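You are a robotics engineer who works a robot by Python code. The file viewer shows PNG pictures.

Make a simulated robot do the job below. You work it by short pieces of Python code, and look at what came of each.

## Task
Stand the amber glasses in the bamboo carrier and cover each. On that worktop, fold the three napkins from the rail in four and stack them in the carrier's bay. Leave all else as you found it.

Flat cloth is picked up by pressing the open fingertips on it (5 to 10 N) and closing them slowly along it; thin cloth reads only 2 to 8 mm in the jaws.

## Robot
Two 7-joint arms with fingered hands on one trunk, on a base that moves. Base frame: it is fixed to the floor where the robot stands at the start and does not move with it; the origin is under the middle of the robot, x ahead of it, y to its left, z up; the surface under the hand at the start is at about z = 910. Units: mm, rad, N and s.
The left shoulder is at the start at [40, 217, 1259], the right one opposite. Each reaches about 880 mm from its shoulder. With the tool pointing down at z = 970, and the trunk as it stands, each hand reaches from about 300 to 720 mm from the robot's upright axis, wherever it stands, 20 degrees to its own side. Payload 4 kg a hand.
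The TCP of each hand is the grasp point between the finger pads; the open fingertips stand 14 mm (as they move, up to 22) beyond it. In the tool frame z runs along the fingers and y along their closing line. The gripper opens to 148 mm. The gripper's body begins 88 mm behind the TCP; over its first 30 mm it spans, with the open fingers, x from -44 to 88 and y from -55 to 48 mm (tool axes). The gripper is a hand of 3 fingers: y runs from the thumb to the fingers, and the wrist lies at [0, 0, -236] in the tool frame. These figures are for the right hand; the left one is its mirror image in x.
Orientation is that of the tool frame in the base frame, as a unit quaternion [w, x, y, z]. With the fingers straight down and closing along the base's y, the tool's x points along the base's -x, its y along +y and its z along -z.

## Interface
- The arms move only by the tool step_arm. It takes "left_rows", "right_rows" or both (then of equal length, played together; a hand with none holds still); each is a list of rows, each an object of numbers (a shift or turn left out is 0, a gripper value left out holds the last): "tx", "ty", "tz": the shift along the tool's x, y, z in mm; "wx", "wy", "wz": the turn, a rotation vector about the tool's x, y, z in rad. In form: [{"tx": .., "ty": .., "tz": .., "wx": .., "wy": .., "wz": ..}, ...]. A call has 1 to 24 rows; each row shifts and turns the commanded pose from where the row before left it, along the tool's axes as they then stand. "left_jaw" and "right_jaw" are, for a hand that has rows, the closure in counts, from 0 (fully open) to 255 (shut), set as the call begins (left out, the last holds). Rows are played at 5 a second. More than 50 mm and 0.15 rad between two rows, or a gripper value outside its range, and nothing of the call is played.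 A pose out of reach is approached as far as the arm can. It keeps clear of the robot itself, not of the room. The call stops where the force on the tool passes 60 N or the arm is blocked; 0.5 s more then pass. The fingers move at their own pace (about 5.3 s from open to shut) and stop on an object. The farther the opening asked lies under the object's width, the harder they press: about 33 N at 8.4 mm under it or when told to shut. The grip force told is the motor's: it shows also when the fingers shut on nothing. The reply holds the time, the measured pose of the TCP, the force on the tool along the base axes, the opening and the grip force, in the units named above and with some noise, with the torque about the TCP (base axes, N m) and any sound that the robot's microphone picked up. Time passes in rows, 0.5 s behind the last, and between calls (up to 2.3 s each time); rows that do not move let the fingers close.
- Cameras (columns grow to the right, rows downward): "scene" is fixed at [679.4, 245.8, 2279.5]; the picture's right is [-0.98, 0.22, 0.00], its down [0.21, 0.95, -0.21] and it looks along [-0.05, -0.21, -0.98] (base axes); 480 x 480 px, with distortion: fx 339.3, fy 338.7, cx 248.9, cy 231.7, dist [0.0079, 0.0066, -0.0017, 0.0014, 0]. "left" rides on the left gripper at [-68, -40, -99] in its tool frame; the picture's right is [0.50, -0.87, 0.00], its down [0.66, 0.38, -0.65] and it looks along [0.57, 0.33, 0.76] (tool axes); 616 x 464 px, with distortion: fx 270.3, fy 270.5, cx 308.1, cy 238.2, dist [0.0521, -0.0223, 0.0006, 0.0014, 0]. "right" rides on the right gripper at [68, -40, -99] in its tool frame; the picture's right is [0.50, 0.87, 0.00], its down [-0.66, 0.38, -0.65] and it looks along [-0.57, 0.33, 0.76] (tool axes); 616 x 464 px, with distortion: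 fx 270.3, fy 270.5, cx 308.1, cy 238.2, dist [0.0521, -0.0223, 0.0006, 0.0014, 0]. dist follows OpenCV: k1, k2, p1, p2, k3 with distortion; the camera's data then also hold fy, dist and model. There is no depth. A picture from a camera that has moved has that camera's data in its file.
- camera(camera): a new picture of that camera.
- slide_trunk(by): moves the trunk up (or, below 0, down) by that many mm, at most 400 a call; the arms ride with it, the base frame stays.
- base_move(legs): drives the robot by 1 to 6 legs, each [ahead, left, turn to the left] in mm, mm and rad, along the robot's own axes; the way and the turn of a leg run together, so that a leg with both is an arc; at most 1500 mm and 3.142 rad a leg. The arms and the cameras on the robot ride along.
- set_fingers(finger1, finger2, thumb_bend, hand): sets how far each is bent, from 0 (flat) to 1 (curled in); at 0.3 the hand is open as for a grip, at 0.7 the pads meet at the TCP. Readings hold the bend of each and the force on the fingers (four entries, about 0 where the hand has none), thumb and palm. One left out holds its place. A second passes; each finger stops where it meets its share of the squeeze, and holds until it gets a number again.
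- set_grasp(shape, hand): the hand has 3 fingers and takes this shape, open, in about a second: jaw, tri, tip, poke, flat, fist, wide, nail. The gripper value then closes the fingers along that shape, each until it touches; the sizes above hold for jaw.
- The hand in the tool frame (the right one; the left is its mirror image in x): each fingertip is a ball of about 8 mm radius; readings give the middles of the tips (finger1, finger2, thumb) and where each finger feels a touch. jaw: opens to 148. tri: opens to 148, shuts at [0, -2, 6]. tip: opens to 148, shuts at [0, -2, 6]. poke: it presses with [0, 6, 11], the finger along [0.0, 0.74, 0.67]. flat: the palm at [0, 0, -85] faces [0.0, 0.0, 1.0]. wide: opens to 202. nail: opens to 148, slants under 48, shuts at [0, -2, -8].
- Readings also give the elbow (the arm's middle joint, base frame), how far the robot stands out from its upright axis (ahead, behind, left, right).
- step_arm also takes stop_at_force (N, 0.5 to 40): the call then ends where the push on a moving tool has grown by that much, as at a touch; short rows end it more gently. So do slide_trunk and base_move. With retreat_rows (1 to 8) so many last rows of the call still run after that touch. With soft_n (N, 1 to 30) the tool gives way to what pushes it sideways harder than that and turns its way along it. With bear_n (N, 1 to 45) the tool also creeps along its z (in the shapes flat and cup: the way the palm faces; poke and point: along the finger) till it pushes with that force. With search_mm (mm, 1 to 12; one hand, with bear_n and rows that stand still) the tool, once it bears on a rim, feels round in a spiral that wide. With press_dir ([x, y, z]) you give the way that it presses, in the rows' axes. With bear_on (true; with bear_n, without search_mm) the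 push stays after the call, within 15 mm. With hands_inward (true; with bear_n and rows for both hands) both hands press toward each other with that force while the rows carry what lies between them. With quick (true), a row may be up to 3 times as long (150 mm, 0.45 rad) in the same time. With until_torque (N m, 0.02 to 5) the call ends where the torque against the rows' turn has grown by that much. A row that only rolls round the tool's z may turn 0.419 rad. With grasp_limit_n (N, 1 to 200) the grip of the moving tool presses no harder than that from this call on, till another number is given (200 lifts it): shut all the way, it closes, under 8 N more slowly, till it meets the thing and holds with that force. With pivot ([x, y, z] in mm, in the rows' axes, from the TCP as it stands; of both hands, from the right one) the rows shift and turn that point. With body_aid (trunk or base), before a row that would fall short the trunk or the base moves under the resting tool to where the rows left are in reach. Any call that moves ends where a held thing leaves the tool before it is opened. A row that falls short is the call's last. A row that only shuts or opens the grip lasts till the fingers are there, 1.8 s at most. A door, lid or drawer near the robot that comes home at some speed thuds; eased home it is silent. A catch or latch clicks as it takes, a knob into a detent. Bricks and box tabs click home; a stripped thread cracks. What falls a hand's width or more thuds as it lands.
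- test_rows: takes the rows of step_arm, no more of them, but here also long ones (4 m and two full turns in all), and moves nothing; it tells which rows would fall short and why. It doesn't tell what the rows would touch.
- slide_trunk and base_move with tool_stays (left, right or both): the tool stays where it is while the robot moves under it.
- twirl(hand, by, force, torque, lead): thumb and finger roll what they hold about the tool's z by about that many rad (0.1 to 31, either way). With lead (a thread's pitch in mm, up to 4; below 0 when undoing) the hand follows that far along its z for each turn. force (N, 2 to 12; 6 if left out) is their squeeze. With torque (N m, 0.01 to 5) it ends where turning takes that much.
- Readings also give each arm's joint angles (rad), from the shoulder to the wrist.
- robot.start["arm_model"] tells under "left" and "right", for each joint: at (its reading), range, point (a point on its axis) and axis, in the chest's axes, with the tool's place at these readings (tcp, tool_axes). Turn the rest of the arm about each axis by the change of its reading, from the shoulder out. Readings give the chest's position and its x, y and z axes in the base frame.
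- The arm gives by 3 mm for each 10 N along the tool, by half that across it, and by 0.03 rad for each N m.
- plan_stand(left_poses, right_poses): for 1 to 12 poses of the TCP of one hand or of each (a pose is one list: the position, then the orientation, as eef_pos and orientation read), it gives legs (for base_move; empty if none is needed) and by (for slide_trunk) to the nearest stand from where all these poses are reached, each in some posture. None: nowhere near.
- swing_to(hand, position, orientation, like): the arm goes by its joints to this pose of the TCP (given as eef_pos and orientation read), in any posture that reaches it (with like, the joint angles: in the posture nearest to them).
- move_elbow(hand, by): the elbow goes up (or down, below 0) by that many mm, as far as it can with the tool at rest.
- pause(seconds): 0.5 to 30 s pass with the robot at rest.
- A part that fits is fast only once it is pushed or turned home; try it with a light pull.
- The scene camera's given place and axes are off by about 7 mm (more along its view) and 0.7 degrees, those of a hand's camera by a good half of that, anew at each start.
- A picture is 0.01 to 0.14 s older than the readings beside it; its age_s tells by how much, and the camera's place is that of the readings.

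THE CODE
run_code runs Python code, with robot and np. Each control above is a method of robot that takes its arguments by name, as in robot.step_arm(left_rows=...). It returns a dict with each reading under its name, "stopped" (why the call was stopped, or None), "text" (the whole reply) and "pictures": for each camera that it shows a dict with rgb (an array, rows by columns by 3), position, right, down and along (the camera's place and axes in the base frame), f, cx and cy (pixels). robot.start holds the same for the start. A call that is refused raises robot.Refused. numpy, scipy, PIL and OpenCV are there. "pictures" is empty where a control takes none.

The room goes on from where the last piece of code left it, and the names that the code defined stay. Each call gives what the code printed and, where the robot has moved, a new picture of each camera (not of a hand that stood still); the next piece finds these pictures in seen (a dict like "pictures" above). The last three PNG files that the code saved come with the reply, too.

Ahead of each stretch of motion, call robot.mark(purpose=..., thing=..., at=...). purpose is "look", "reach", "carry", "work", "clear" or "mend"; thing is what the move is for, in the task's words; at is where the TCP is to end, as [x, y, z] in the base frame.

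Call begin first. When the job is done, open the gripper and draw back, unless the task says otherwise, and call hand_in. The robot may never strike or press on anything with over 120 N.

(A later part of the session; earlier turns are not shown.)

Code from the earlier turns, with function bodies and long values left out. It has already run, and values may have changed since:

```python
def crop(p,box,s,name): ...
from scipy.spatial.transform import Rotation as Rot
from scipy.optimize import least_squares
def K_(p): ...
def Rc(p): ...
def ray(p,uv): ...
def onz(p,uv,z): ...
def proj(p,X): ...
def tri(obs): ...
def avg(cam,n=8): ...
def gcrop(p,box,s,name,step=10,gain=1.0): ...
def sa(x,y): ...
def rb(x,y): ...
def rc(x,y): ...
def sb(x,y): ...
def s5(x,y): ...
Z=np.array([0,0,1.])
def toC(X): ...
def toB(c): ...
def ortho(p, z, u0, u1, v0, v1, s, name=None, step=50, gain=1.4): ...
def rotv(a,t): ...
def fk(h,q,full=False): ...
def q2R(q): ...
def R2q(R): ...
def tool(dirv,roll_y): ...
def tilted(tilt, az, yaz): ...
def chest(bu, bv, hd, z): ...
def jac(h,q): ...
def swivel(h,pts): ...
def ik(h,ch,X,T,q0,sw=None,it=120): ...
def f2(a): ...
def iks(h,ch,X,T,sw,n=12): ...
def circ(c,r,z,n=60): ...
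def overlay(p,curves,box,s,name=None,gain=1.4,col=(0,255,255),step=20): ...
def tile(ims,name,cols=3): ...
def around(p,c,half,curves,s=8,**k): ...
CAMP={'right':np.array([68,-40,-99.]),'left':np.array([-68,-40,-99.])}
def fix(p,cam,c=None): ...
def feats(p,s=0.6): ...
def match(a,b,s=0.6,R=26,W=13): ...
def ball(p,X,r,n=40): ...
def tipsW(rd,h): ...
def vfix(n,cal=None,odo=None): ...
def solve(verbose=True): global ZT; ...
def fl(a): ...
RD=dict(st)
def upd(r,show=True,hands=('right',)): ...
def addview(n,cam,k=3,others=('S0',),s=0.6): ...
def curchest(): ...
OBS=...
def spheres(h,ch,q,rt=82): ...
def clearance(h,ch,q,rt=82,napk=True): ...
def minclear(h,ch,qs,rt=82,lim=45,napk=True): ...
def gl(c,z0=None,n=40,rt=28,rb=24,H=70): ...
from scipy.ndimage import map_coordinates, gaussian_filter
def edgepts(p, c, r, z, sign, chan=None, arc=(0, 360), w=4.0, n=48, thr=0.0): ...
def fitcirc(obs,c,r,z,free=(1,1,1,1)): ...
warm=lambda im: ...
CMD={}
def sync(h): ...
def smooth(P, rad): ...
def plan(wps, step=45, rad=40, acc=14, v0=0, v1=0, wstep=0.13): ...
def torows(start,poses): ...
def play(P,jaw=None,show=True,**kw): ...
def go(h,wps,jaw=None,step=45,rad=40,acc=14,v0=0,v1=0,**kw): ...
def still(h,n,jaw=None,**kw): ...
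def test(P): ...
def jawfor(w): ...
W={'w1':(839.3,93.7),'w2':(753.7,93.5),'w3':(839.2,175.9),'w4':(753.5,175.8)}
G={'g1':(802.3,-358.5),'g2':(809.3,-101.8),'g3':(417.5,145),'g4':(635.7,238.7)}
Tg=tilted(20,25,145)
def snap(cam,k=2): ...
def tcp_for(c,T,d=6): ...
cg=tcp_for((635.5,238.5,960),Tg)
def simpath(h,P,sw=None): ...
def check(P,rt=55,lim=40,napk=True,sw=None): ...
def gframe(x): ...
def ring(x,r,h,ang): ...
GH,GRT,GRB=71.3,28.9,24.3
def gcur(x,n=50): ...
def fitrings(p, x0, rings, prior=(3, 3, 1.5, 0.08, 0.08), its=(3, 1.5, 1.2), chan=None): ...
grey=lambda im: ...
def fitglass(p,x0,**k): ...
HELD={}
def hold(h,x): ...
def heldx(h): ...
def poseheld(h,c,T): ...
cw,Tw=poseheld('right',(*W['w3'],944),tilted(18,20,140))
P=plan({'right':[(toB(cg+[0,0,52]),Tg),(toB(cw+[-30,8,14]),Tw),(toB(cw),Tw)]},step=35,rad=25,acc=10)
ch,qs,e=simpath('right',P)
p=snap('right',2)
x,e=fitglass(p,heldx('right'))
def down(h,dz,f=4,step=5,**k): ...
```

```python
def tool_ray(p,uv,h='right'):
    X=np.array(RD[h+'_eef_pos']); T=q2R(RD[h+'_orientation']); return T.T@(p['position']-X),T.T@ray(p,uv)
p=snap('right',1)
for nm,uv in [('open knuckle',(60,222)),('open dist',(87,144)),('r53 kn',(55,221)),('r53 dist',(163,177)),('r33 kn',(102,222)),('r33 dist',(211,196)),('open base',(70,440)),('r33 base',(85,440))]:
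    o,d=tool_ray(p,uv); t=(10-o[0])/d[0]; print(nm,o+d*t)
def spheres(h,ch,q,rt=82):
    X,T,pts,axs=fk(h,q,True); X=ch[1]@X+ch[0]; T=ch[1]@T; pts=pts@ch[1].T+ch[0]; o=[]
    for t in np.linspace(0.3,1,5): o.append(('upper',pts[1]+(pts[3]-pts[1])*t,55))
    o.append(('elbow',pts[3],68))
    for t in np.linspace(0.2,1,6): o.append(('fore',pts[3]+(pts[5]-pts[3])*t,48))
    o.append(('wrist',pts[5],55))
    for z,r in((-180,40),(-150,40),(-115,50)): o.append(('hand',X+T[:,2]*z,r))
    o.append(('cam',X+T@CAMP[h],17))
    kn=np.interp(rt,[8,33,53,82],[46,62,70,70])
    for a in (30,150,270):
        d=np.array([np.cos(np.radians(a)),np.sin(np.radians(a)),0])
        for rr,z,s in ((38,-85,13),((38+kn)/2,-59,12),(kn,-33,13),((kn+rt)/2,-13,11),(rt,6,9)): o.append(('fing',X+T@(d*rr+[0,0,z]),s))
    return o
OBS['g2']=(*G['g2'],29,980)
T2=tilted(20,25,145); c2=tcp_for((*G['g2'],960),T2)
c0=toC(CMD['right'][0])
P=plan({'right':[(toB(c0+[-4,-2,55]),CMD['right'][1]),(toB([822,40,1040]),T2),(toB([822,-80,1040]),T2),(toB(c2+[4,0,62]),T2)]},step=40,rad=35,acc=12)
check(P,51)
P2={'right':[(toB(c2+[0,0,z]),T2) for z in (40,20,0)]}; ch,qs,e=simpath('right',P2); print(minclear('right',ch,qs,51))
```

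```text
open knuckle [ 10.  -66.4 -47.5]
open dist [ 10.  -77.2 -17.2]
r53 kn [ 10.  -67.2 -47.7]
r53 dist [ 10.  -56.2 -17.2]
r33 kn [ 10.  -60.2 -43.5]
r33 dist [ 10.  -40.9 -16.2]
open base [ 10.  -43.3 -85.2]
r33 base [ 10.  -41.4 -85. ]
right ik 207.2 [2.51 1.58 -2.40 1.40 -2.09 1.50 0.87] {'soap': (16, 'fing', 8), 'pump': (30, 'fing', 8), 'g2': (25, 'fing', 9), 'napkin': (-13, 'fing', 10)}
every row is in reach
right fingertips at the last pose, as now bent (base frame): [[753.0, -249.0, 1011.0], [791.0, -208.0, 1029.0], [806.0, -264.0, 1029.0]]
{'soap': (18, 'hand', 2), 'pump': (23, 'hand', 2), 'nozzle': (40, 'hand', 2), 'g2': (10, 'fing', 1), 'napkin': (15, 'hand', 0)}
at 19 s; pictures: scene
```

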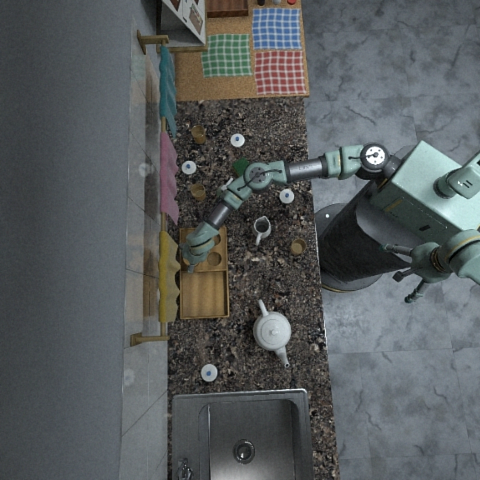

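```python
def spheres(h,ch,q,rt=82):
    X,T,pts,axs=fk(h,q,True); X=ch[1]@X+ch[0]; T=ch[1]@T; pts=pts@ch[1].T+ch[0]; o=[]
    for t in np.linspace(0.3,1,5): o.append(('upper',pts[1]+(pts[3]-pts[1])*t,55))
    o.append(('elbow',pts[3],68))
    for t in np.linspace(0.2,1,6): o.append(('fore',pts[3]+(pts[5]-pts[3])*t,48))
    o.append(('wrist',pts[5],55))
    for z,r in((-180,40),(-150,40),(-120,48)): o.append(('hand',X+T[:,2]*z,r))
    o.append(('cam',X+T@CAMP[h],17))
    kn=np.interp(rt,[8,33,53,82],[46,60,67,67]); dj=np.interp(rt,[8,33,53,82],[20,41,56,77])
    for a in (30,150,270):
        d=np.array([np.cos(np.radians(a)),np.sin(np.radians(a)),0])
        for rr,z,s in ((36,-95,13),((36+kn)/2,-70,12),(kn,-45,13),(dj,-16,10),(rt,6,9)): o.append(('fing',X+T@(d*rr+[0,0,z]),s))
    return o
def simpath(h,P,sw=None):
    ch=curchest(); q=np.array(RD[h+'_joint angles']); qs=[];es=[]
    for X,T in P[h]:
        q,e,p,s=ik(h,ch,X,T,q,sw,60); qs.append(q); es.append(e)
    return ch,qs,max(es)
P=plan({'right':[(toB(c0+[-4,-2,52]),CMD['right'][1]),(toB([824,40,1030]),T2),(toB([824,-80,1030]),T2),(toB(c2+[8,0,56]),T2)]},step=40,rad=35,acc=12)
ch,qs,e=simpath('right',P); print(e,f2(qs[-1]),minclear('right',ch,qs,51))
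overlay(vfix('R0'),[circ((696,-72),r_,z_) for r_,z_ in ((32,910),(32,1020),(14,1050),(12,1076))],(210,190,290,280),9,'a.png',step=10);
```

```text
0.1061118674656073 [1.64 1.55 -1.70 1.37 -2.04 1.39 0.91] {'soap': (18, 'fing', 7), 'pump': (31, 'fing', 8), 'g2': (13, 'fing', 10), 'napkin': (11, 'hand', 3)}
at 19 s; pictures: a.png
```

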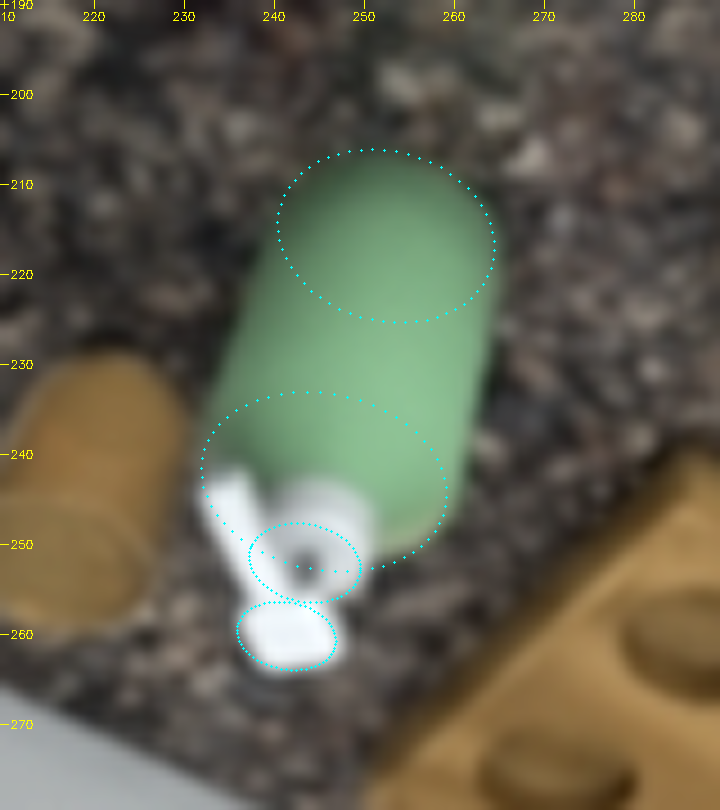

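```python
robot.mark(purpose='clear',thing='amber glass in the back left well',at=fl(toB(c0+[-4,-2,52])))
r=still('right',3,jaw=jawfor(86))
robot.mark(purpose='reach',thing='amber glass behind the soap bottle',at=fl(toB(c2)))
r=play(P)
p=snap('right',3)
ob=[(p,edgepts(p,G['g2'],28.9,980,-1,grey,w=3))]; print(fitcirc(ob,G['g2'],28.9,980,(1,1,0,0)))
overlay(p,gl(G['g2'],rt=28.9,rb=24.3,H=71.3)+gl(W['w3'],z0=914.6,rt=28.9,rb=24.3,H=71.3),(150,20,480,400),3,'a.png',gain=1.8);
```

```text
R C [837.3 174.4 969.9] F [ 0.2 -0.1  0.6] w 84.7 g 0.1 [0.0, 0.0, 0.1, 0.0, 0.0, 0.0] q [1.50 0.85 -1.66 0.88 -2.07 1.38 1.24] el [ 569.  -46. 1238.]
  t 20.9 stopped: None []
  rows 3 off [-0.2  0.4  0.3] 0.002
R C [ 815.7 -102.5 1022.3] F [0.3 0.4 0.5] w 85.0 g 0.1 [0.1, 0.0, 0.0, 0.1, 0.1, 0.1] q [1.60 1.56 -1.64 1.39 -2.06 1.41 0.92] el [ 503. -290. 1259.]
  t 23.8 stopped: None []
  rows 12 off [0.2 0.2 0.7] 0.004
(array([ 807.6, -102. ,   28.9,  980. ]), np.float64(0.5494273857165074))
at 24 s; pictures: scene, right, a.png
```

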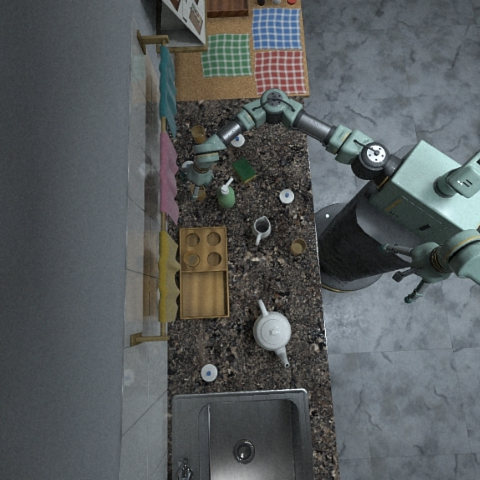

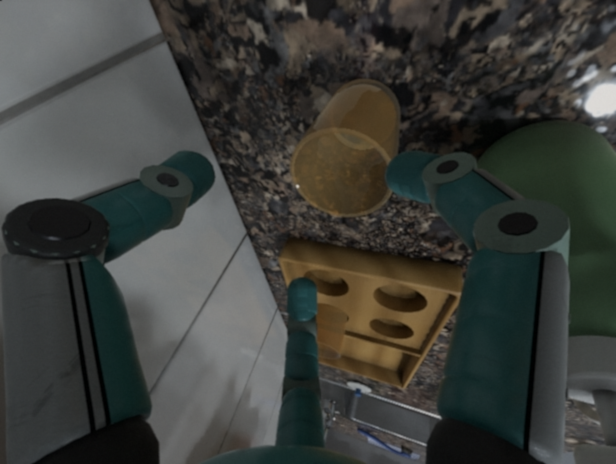

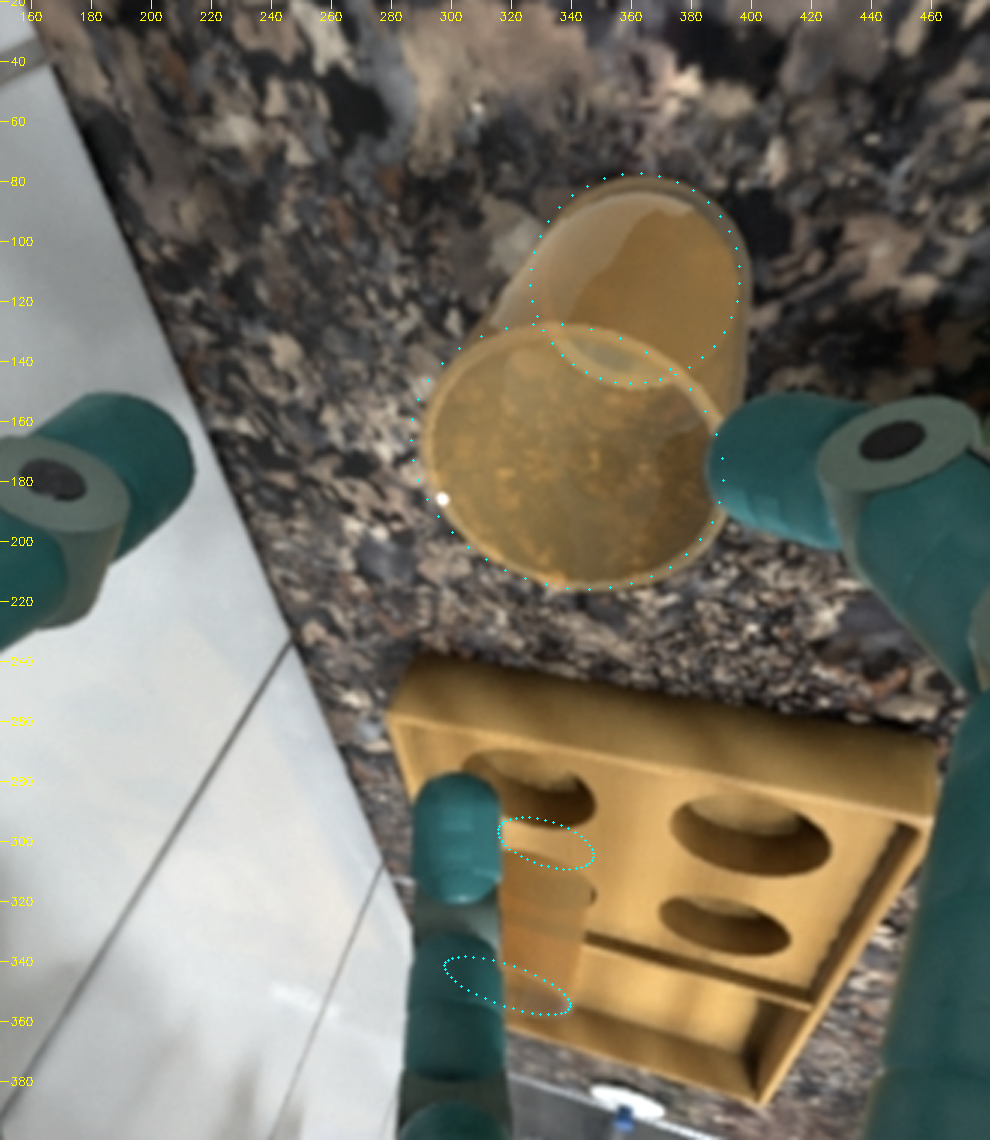

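```python
G['g2']=(807.3,-101.7); del OBS['g2']
c2=tcp_for((807.5,-101.6,960),T2)
r=go('right',[(c2+[0,0,35],T2),(c2,T2)],step=20,rad=12,acc=8)
r=still('right',5,jaw=255,grasp_limit_n=10)
p=snap('right',2); x,e=fitglass(p,[G['g2'][0]+2,G['g2'][1]+1.5,909.5,-.04,-.02],its=(1.8,1.2)); print(x[:3],np.degrees(x[3:]),e)
overlay(p,gcur(x),(200,100,400,320),4,'a.png',gain=1.8);
```

```text
R C [ 805.5 -102.5  966.5] F [-0.5  0.1  0.5] w 85.0 g 0.0 [0.1, 0.0, 0.0, 0.0, 0.0, 0.1] q [1.48 1.56 -1.71 1.42 -1.98 1.18 1.04] el [ 503. -291. 1253.]
  t 25.3 stopped: None []
  rows 6 off [-0.1 -0.1  0.9] 0.003
R C [ 805.4 -102.6  966.4] F [-0.2 -0.1  0.7] w 52.5 g 10.5 [8.5, 8.3, 0.0, 0.1, 9.2, 0.1] q [1.48 1.56 -1.71 1.42 -1.98 1.18 1.04] el [ 503. -291. 1253.]
  t 27.9 stopped: None []
  rows 5 off [-0.2 -0.1  0.8] 0.004
[ 808.3 -100.5  910. ] [-1.4 -0.8] 0.1776648353345358
at 28 s; pictures: scene, right, a.png
```

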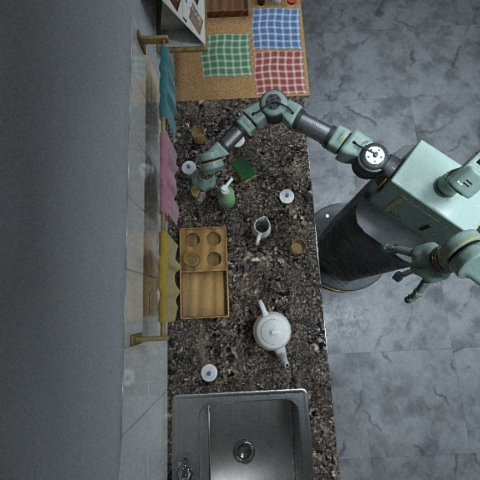

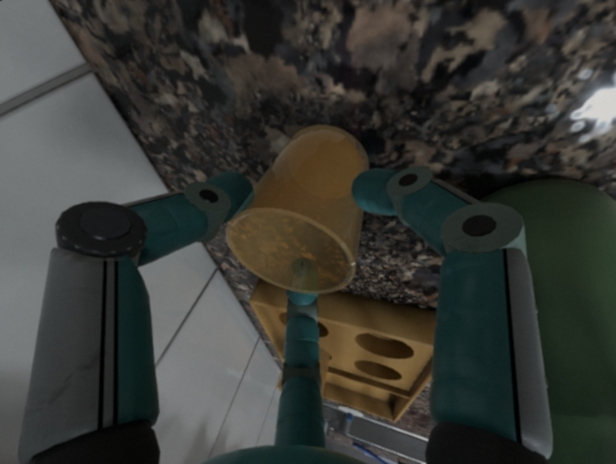

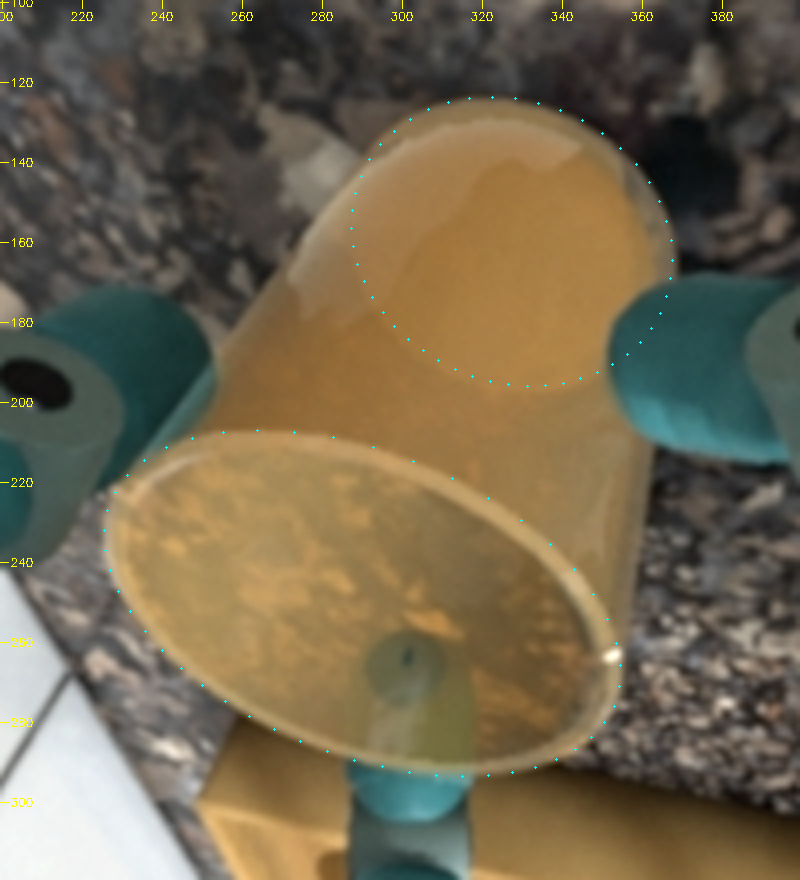

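```python
hold('right',x); OBS['w3']=(*W['w3'],29,986)
cw,Tw=poseheld('right',(*W['w1'],940),tilted(18.5,-8,112))
c0=toC(CMD['right'][0]); Tm=tilted(19,15,135)
P=plan({'right':[(toB(c0+[14,0,48]),T2),(toB([832,0,1014]),Tm),(toB(cw+[0,-8,14]),Tw),(toB(cw),Tw)]},step=35,rad=25,acc=10,v1=5)
ch,qs,e=simpath('right',P); print(e,f2(qs[-1]),minclear('right',ch,qs,34))
ch,qs,e=simpath('right',{'right':[(toB(cw+[0,0,z]),Tw) for z in(-26,-10,10)]}); print(minclear('right',ch,qs,48))
robot.mark(purpose='carry',thing='amber glass to the back right well',at=fl(toB(cw+[0,0,-25])))
r=play(P)
p=snap('right',2)
overlay(p,gcur(heldx('right'))+[circ(c,28.5,933.3) for c in W.values()],(150,50,450,340),3.2,'a.png',gain=1.8);
```

```text
0.15117374140979414 [1.54 0.99 -1.66 1.05 -2.28 1.57 1.69] {'soap': (18, 'fing', 3), 'pump': (24, 'hand', 0), 'nozzle': (40, 'hand', 0), 'w3': (23, 'fing', 10), 'napkin': (17, 'hand', 8)}
{'w3': (9, 'fing', 0), 'napkin': (17, 'hand', 2)}
R C [838.   93.3 996.7] F [-0.8 -0.5 -0.4] w 52.8 g 10.2 [8.0, 8.6, 0.0, 0.0, 9.7, 0.0] q [1.58 1.00 -1.74 1.08 -2.24 1.54 1.72] el [ 571. -100. 1258.]
  t 30.6 stopped: None []
  rows 11 off [ 0.7 -0.3  0.2] 0.003
at 31 s; pictures: scene, right, a.png
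```

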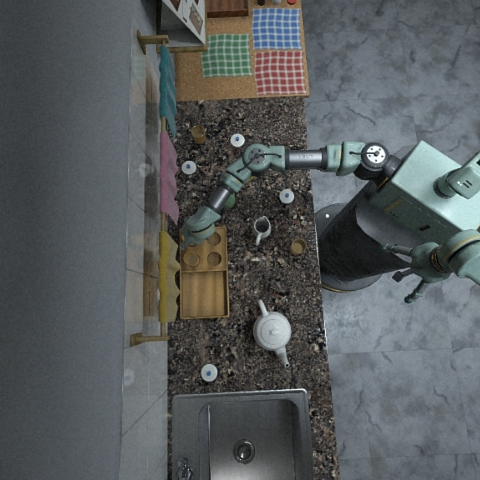

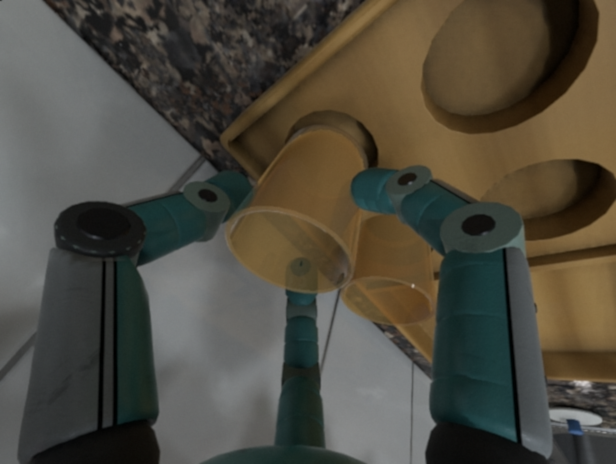

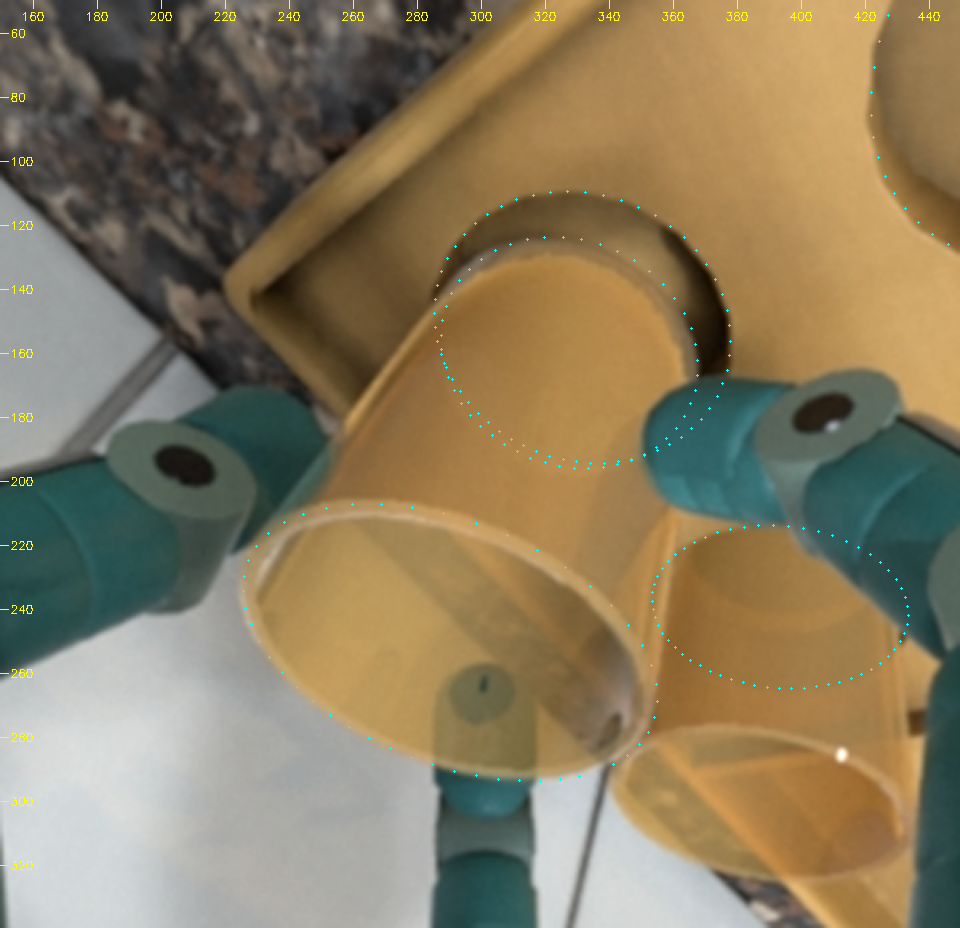

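```python
r=down('right',26.5,4,4.5); print(heldx('right'))
OBS['w1']=(*W['w1'],29,986); OBS['g1']=(*G['g1'],29,980)
T1=tilted(17,-15,105); c1=tcp_for((*G['g1'],960),T1); c0=toC(CMD['right'][0]); Tm=tilted(21,-8,112)
P=plan({'right':[(toB(c0+[-3,0,55]),CMD['right'][1]),(toB([818,0,1052]),Tm),(toB([818,-150,1052]),Tm),(toB(c1+[0,0,56]),T1)]},step=45,rad=40,acc=12)
check(P,48)
```

```text
R C [837.4  94.2 971.3] F [-0.4 -1.5  1.3] w 53.2 g 10.4 [8.1, 8.4, 0.0, 0.0, 9.8, 0.1] q [1.52 0.99 -1.72 1.06 -2.23 1.48 1.75] el [ 570.  -97. 1245.]
  t 32.2 stopped: None []
  rows 6 off [0.  0.6 1.3] 0.003
[839.3  94.5 914.8   0.   -0. ]
right ik 0.1 [1.82 1.77 -1.76 1.04 -2.22 1.57 0.99] {'soap': (25, 'fing', 6), 'pump': (17, 'fing', 6), 'w3': (12, 'fing', 0), 'w1': (8, 'fing', 0), 'g1': (19, 'fing', 14), 'napkin': (13, 'hand', 2)}
every row is in reach
right fingertips at the last pose, as now bent (base frame): [[699.0, -478.0, 1008.0], [756.0, -472.0, 1024.0], [731.0, -524.0, 1024.0]]
at 32 s; pictures: scene, right
```

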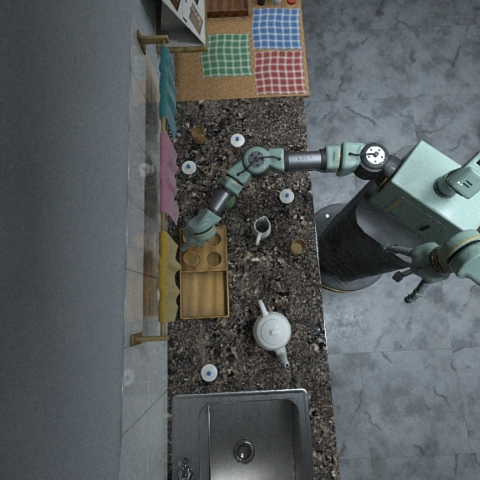

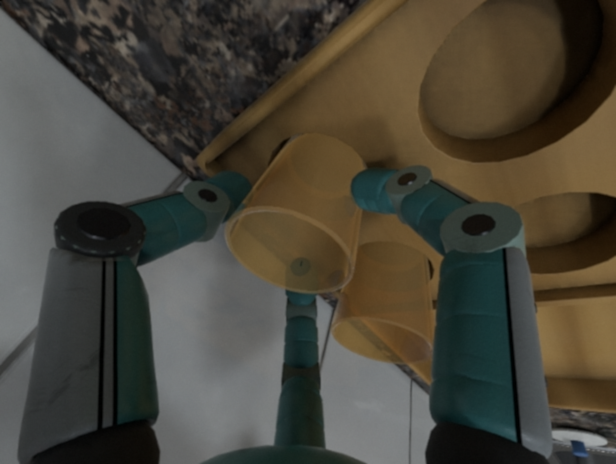

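```python
robot.mark(purpose='clear',thing='amber glass in the back right well',at=fl(toB(c0+[-3,0,55])))
r=still('right',3,jaw=jawfor(80))
robot.mark(purpose='reach',thing='far right amber glass',at=fl(toB(c1)))
r=play(P)
p=snap('right',3)
x,e=fitglass(p,[*G['g1'],908.7,0,0],prior=(4,4,.3,.003,.003),its=(4,2,1.2)); print(x[:3],np.degrees(x[3:]),e)
LID={'A':(640.3,-347.2),'B':(854,-229.4),'C':(442,-80.4),'D':(784.6,606.9)}
overlay(p,gcur(x)+[circ(LID['B'],30,914)],(150,20,560,400),3,'a.png',gain=1.6);
```

```text
R C [837.5  94.1 970.5] F [-0.4 -0.3  0.4] w 79.8 g 0.0 [0.0, 0.0, 0.0, 0.0, 0.0, 0.0] q [1.52 0.99 -1.72 1.06 -2.23 1.48 1.75] el [ 570.  -97. 1245.]
  t 33.7 stopped: None []
  rows 3 off [0.2 0.5 0.5] 0.004
R C [ 801.  -358.1 1022.6] F [ 0.2 -0.3  0.2] w 79.8 g 0.0 [0.0, 0.0, 0.0, 0.0, 0.1, 0.1] q [1.82 1.78 -1.74 1.05 -2.24 1.59 0.98] el [ 451. -349. 1243.]
  t 37.3 stopped: None []
  rows 15 off [ 0.4 -0.1  0.9] 0.006
[ 804.6 -362.4  909.6] [-0.5  0.1] 0.11719561869556294
at 37 s; pictures: scene, right, a.png
```

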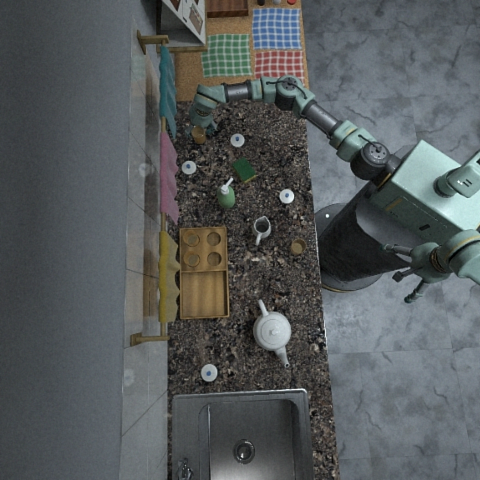

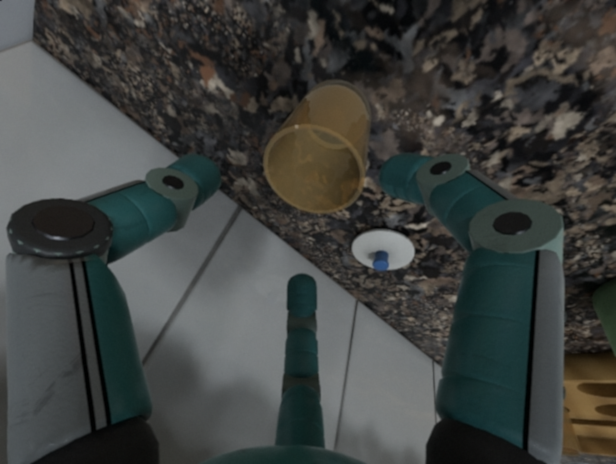

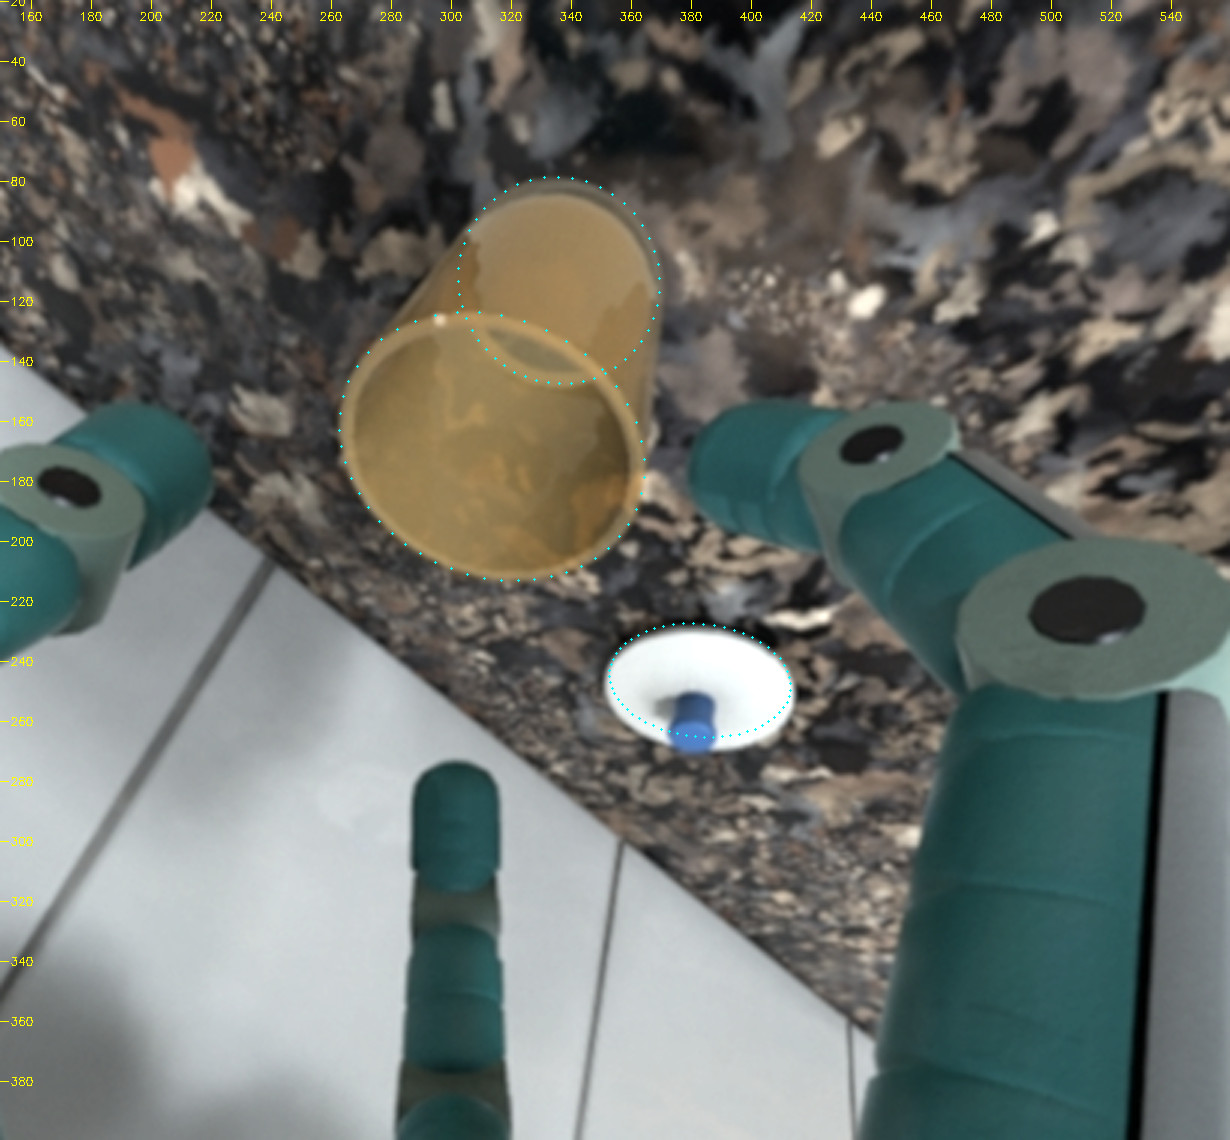

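```python
PB1=p
G['g1']=(804.2,-362.4); del OBS['g1']
c1=tcp_for((*G['g1'],960),T1)
r=go('right',[(c1+[0,0,38],T1),(c1,T1)],step=20,rad=12,acc=8)
r=still('right',5,jaw=255,grasp_limit_n=10)
p=snap('right',2); PB2=p; x,e=fitglass(p,[G['g1'][0]+1.5,G['g1'][1]-.5,909.7,-.03,.01],its=(1.8,1.2)); print(x[:3],np.degrees(x[3:]),e)
overlay(p,gcur(x),(200,100,480,340),4,'a.png',gain=1.6);
hold('right',x)
cw,Tw=poseheld('right',(*W['w2'],940),tilted(16,-15,105))
c0=toC(CMD['right'][0])
P=plan({'right':[(toB(c0+[3,10,70]),T1),(toB([812,-200,1052]),T1),(toB([812,-25,1052]),T1),(toB(cw+[0,-6,36]),Tw),(toB(cw),Tw)]},step=42,rad=40,acc=10,v1=5)
check(P,34)
ch,qs,e=simpath('right',{'right':[(toB(cw+[0,0,z]),Tw) for z in(-26,-10,10)]}); print(minclear('right',ch,qs,48))
```

```text
R C [ 803.1 -362.2  966.9] F [-0.1  0.2  0.1] w 79.8 g 0.0 [0.1, 0.1, 0.1, 0.0, 0.0, 0.0] q [1.90 1.77 -2.01 1.00 -2.06 1.37 1.05] el [ 456. -344. 1232.]
  t 38.9 stopped: None []
  rows 6 off [ 0.6 -0.3  1.2] 0.005
R C [ 803.3 -361.7  967.1] F [-0.2 -0.3  0.3] w 52.5 g 10.3 [8.5, 8.7, 0.1, 0.0, 8.1, 0.0] q [1.90 1.77 -2.01 1.00 -2.06 1.37 1.05] el [ 456. -343. 1232.]
  t 42.2 stopped: None []
  rows 5 off [0.8 0.3 1.4] 0.005
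[ 805.6 -362.4  911. ] [-1.9 -0.2] 0.12952617860562654
right ik 0.1 [1.62 1.09 -1.76 1.44 -2.32 1.70 2.04] {'soap': (32, 'fing', 9), 'pump': (19, 'fing', 9), 'w1': (29, 'fing', 16), 'napkin': (16, 'hand', 7)}
every row is in reach
right fingertips at the last pose, as now bent (base frame): [[729.0, -24.0, 982.0], [786.0, -18.0, 995.0], [762.0, -70.0, 997.0]]
{'w3': (30, 'fing', 0), 'w1': (24, 'fing', 0)}
at 42 s; pictures: scene, right, a.png
```

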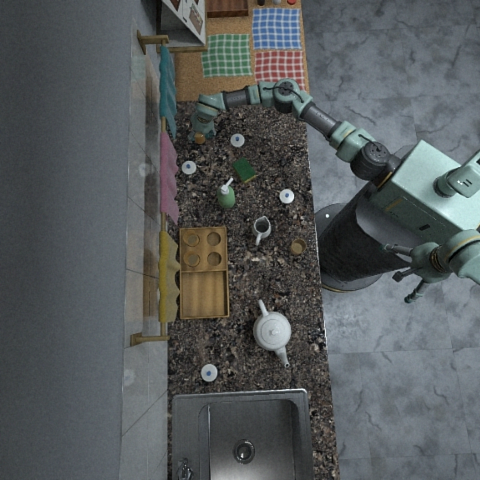

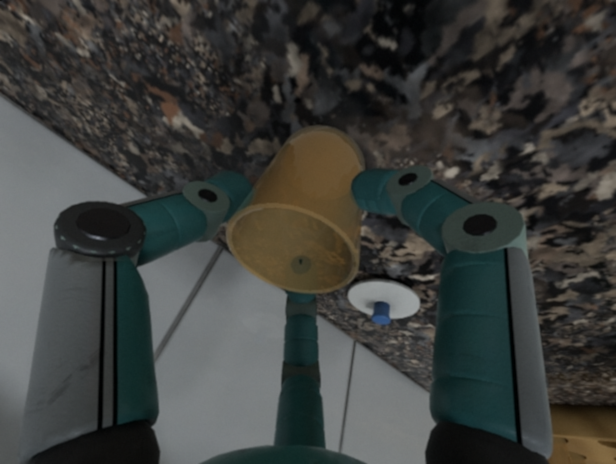

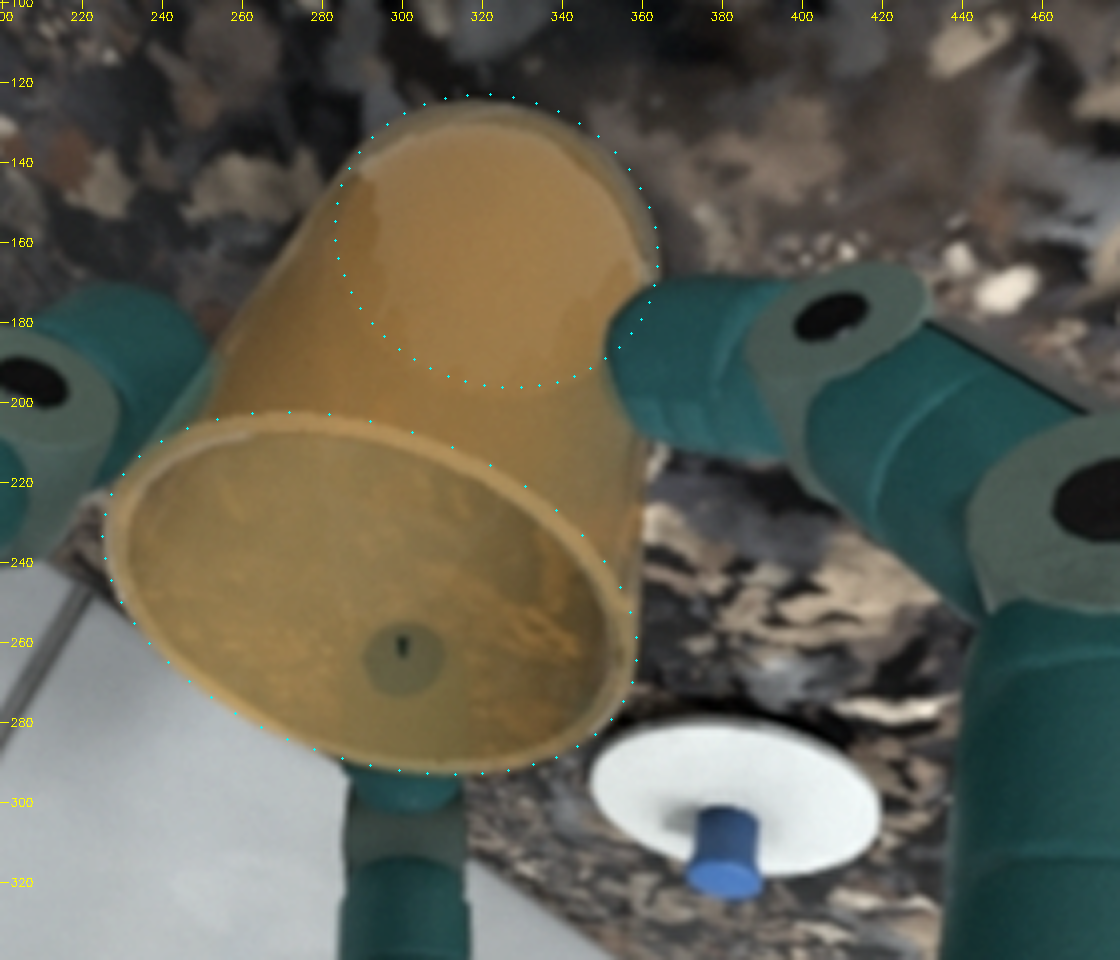

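```python
robot.mark(purpose='carry',thing='amber glass to the front right well',at=fl(toB(cw+[0,0,-25])))
r=play(P)
p=snap('right',2); xh=heldx('right'); print(xh)
x,e=fitrings(p,xh,[(GRT,GH,(0,360),-1,grey)],prior=(1,1,.5,.02,.02),its=(1.2,)); print(x[:3],np.degrees(x[3:]),e)
overlay(p,gcur(xh)+[circ(c,28.5,933.3) for c in W.values()],(150,50,450,340),3.2,'a.png',gain=1.8);
```

```text
R C [752.7  94.7 997.8] F [ 0.4 -0.4 -0.6] w 51.4 g 10.4 [9.0, 8.9, 0.0, 0.1, 7.5, 0.0] q [1.60 1.11 -1.72 1.48 -2.35 1.74 2.03] el [ 566. -138. 1261.]
  t 46.0 stopped: None []
  rows 17 off [-0.6  0.3  1.7] 0.004
[753.2  93.6 941.7  -0.    0. ]
[752.8  93.6 941.6] [0.6 0.6] 0.1203662463362658
at 46 s; pictures: scene, right, a.png
```

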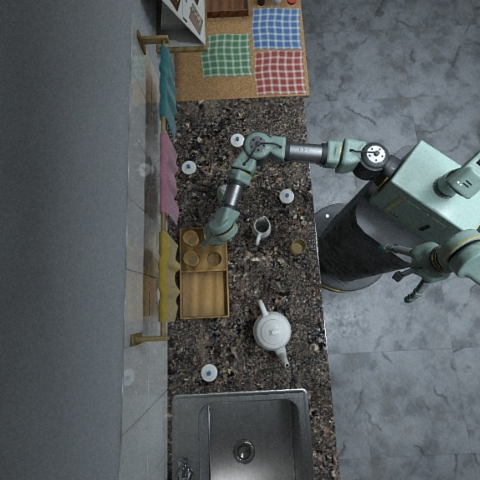

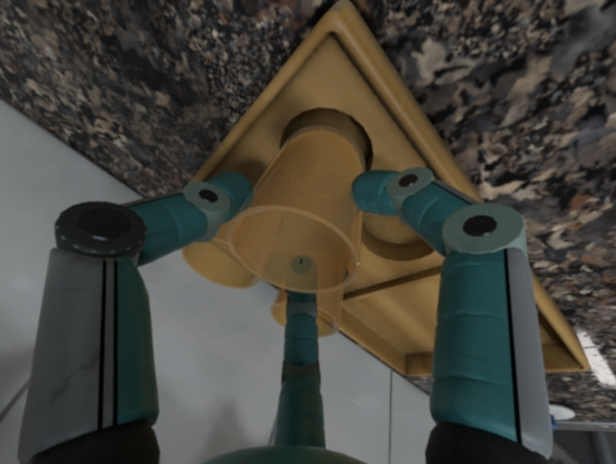

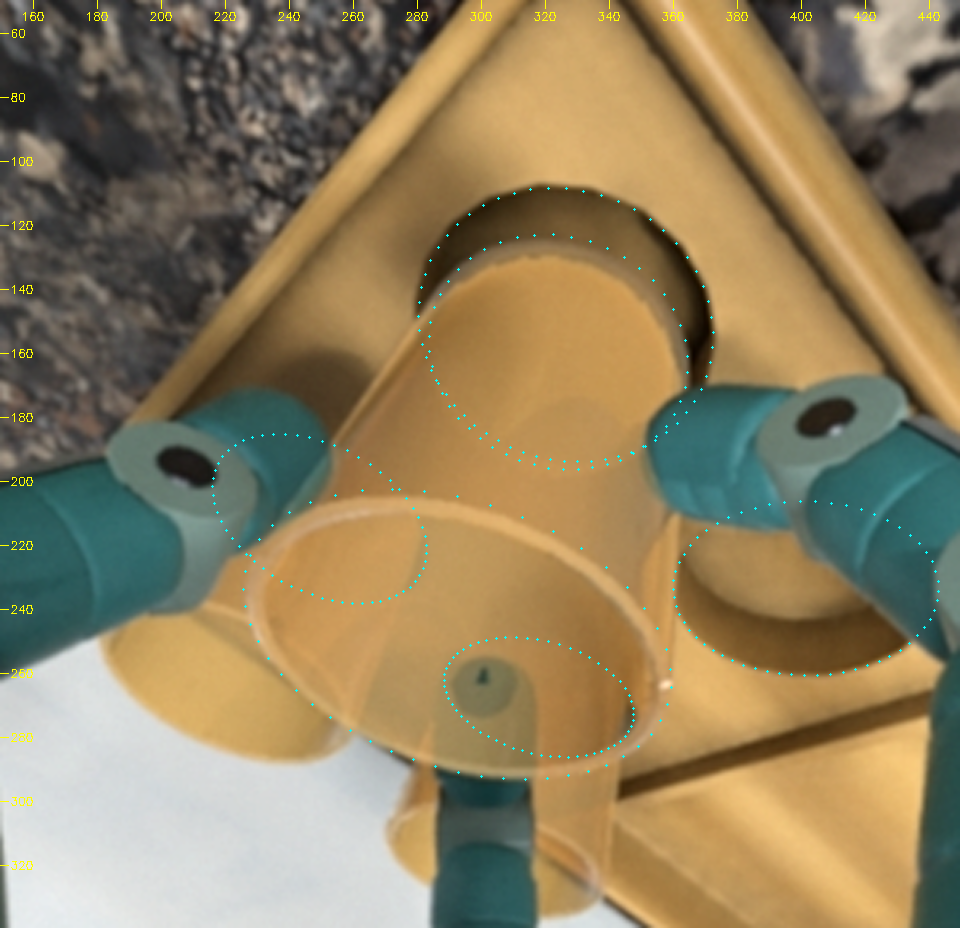

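```python
r=down('right',27,4,4.5); print(heldx('right'))
OBS['w2']=(*W['w2'],29,986); OBS['g3']=(*G['g3'],29,980)
T3=tilted(0,15,140); c3=tcp_for((*G['g3'],962),T3); c0=toC(CMD['right'][0])
P=plan({'right':[(toB(c0+[0,0,68]),CMD['right'][1]),(toB([580,150,1050]),tilted(6,0,125)),(toB(c3+[0,0,52]),T3)]},step=42,rad=40,acc=12)
check(P,48)
```

```text
R C [752.6  94.2 972.1] F [-0.4 -0.8  1.7] w 51.1 g 9.7 [9.2, 8.5, 0.0, 0.0, 8.0, 0.0] q [1.56 1.10 -1.74 1.46 -2.33 1.65 2.08] el [ 567. -136. 1253.]
  t 47.7 stopped: None []
  rows 6 off [-0.7 -0.2  3. ] 0.005
[753.2  93.1 916.   -0.    0. ]
right ik 0.1 [1.61 0.97 -1.64 2.38 -2.17 1.86 2.38] {'jug': (28, 'fing', 8), 'jugh': (28, 'fing', 8), 'w3': (32, 'fing', 0), 'w1': (24, 'fing', 0), 'w2': (7, 'fing', 0), 'g3': (28, 'fing', 11)}
every row is in reach
right fingertips at the last pose, as now bent (base frame): [[402.0, 64.0, 1015.0], [447.0, 101.0, 1015.0], [457.0, 45.0, 1016.0]]
at 48 s; pictures: scene, right
```

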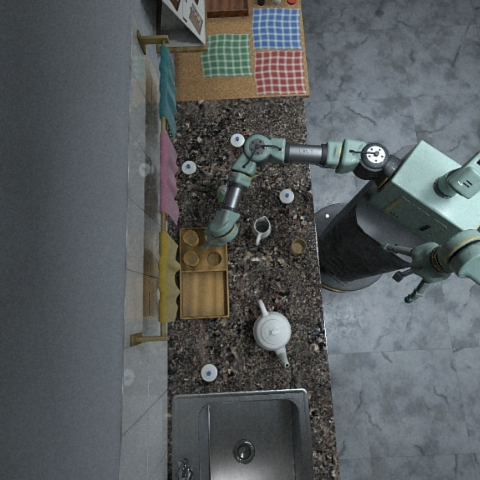

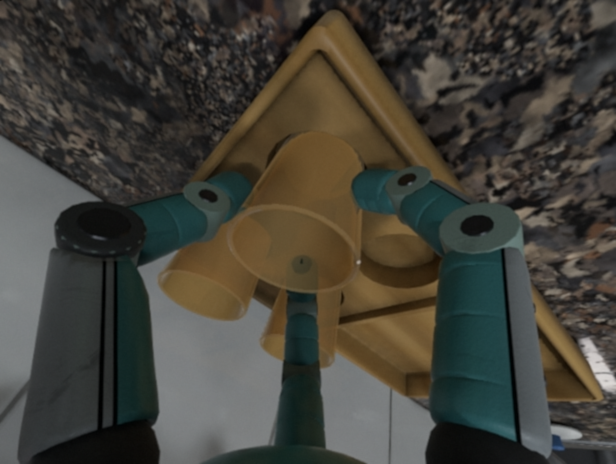

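```python
robot.mark(purpose='clear',thing='amber glass in the front right well',at=fl(toB(c0+[0,0,68])))
r=still('right',3,jaw=jawfor(80))
robot.mark(purpose='reach',thing='near amber glass',at=fl(toB(c3)))
r=play(P)
p=snap('right',3)
x,e=fitglass(p,[*G['g3'],908.9,0,0],prior=(4,4,.3,.003,.003),its=(4,2,1.2)); print(x[:3],np.degrees(x[3:]),e)
overlay(p,gcur(x),(150,20,460,300),3,'a.png',gain=1.6);
```

```text
R C [753.2  94.5 971.2] F [-0.1 -0.4  0. ] w 79.8 g 0.1 [0.0, 0.1, 0.0, 0.0, 0.1, 0.0] q [1.56 1.10 -1.74 1.46 -2.33 1.65 2.08] el [ 567. -136. 1252.]
  t 49.3 stopped: None []
  rows 3 off [-0.2  0.1  2.1] 0.005
R C [ 417.5  144.3 1020.8] F [ 0.4 -0.   0.2] w 80.1 g 0.1 [0.0, 0.1, 0.0, 0.1, 0.0, 0.1] q [1.60 0.97 -1.61 2.39 -2.17 1.87 2.38] el [ 571.  -89. 1266.]
  t 53.1 stopped: None []
  rows 13 off [ 0.  -0.7  0.8] 0.005
[417.  144.5 909.2] [-0.1 -0. ] 0.15174894163484431
at 53 s; pictures: scene, right, a.png
```

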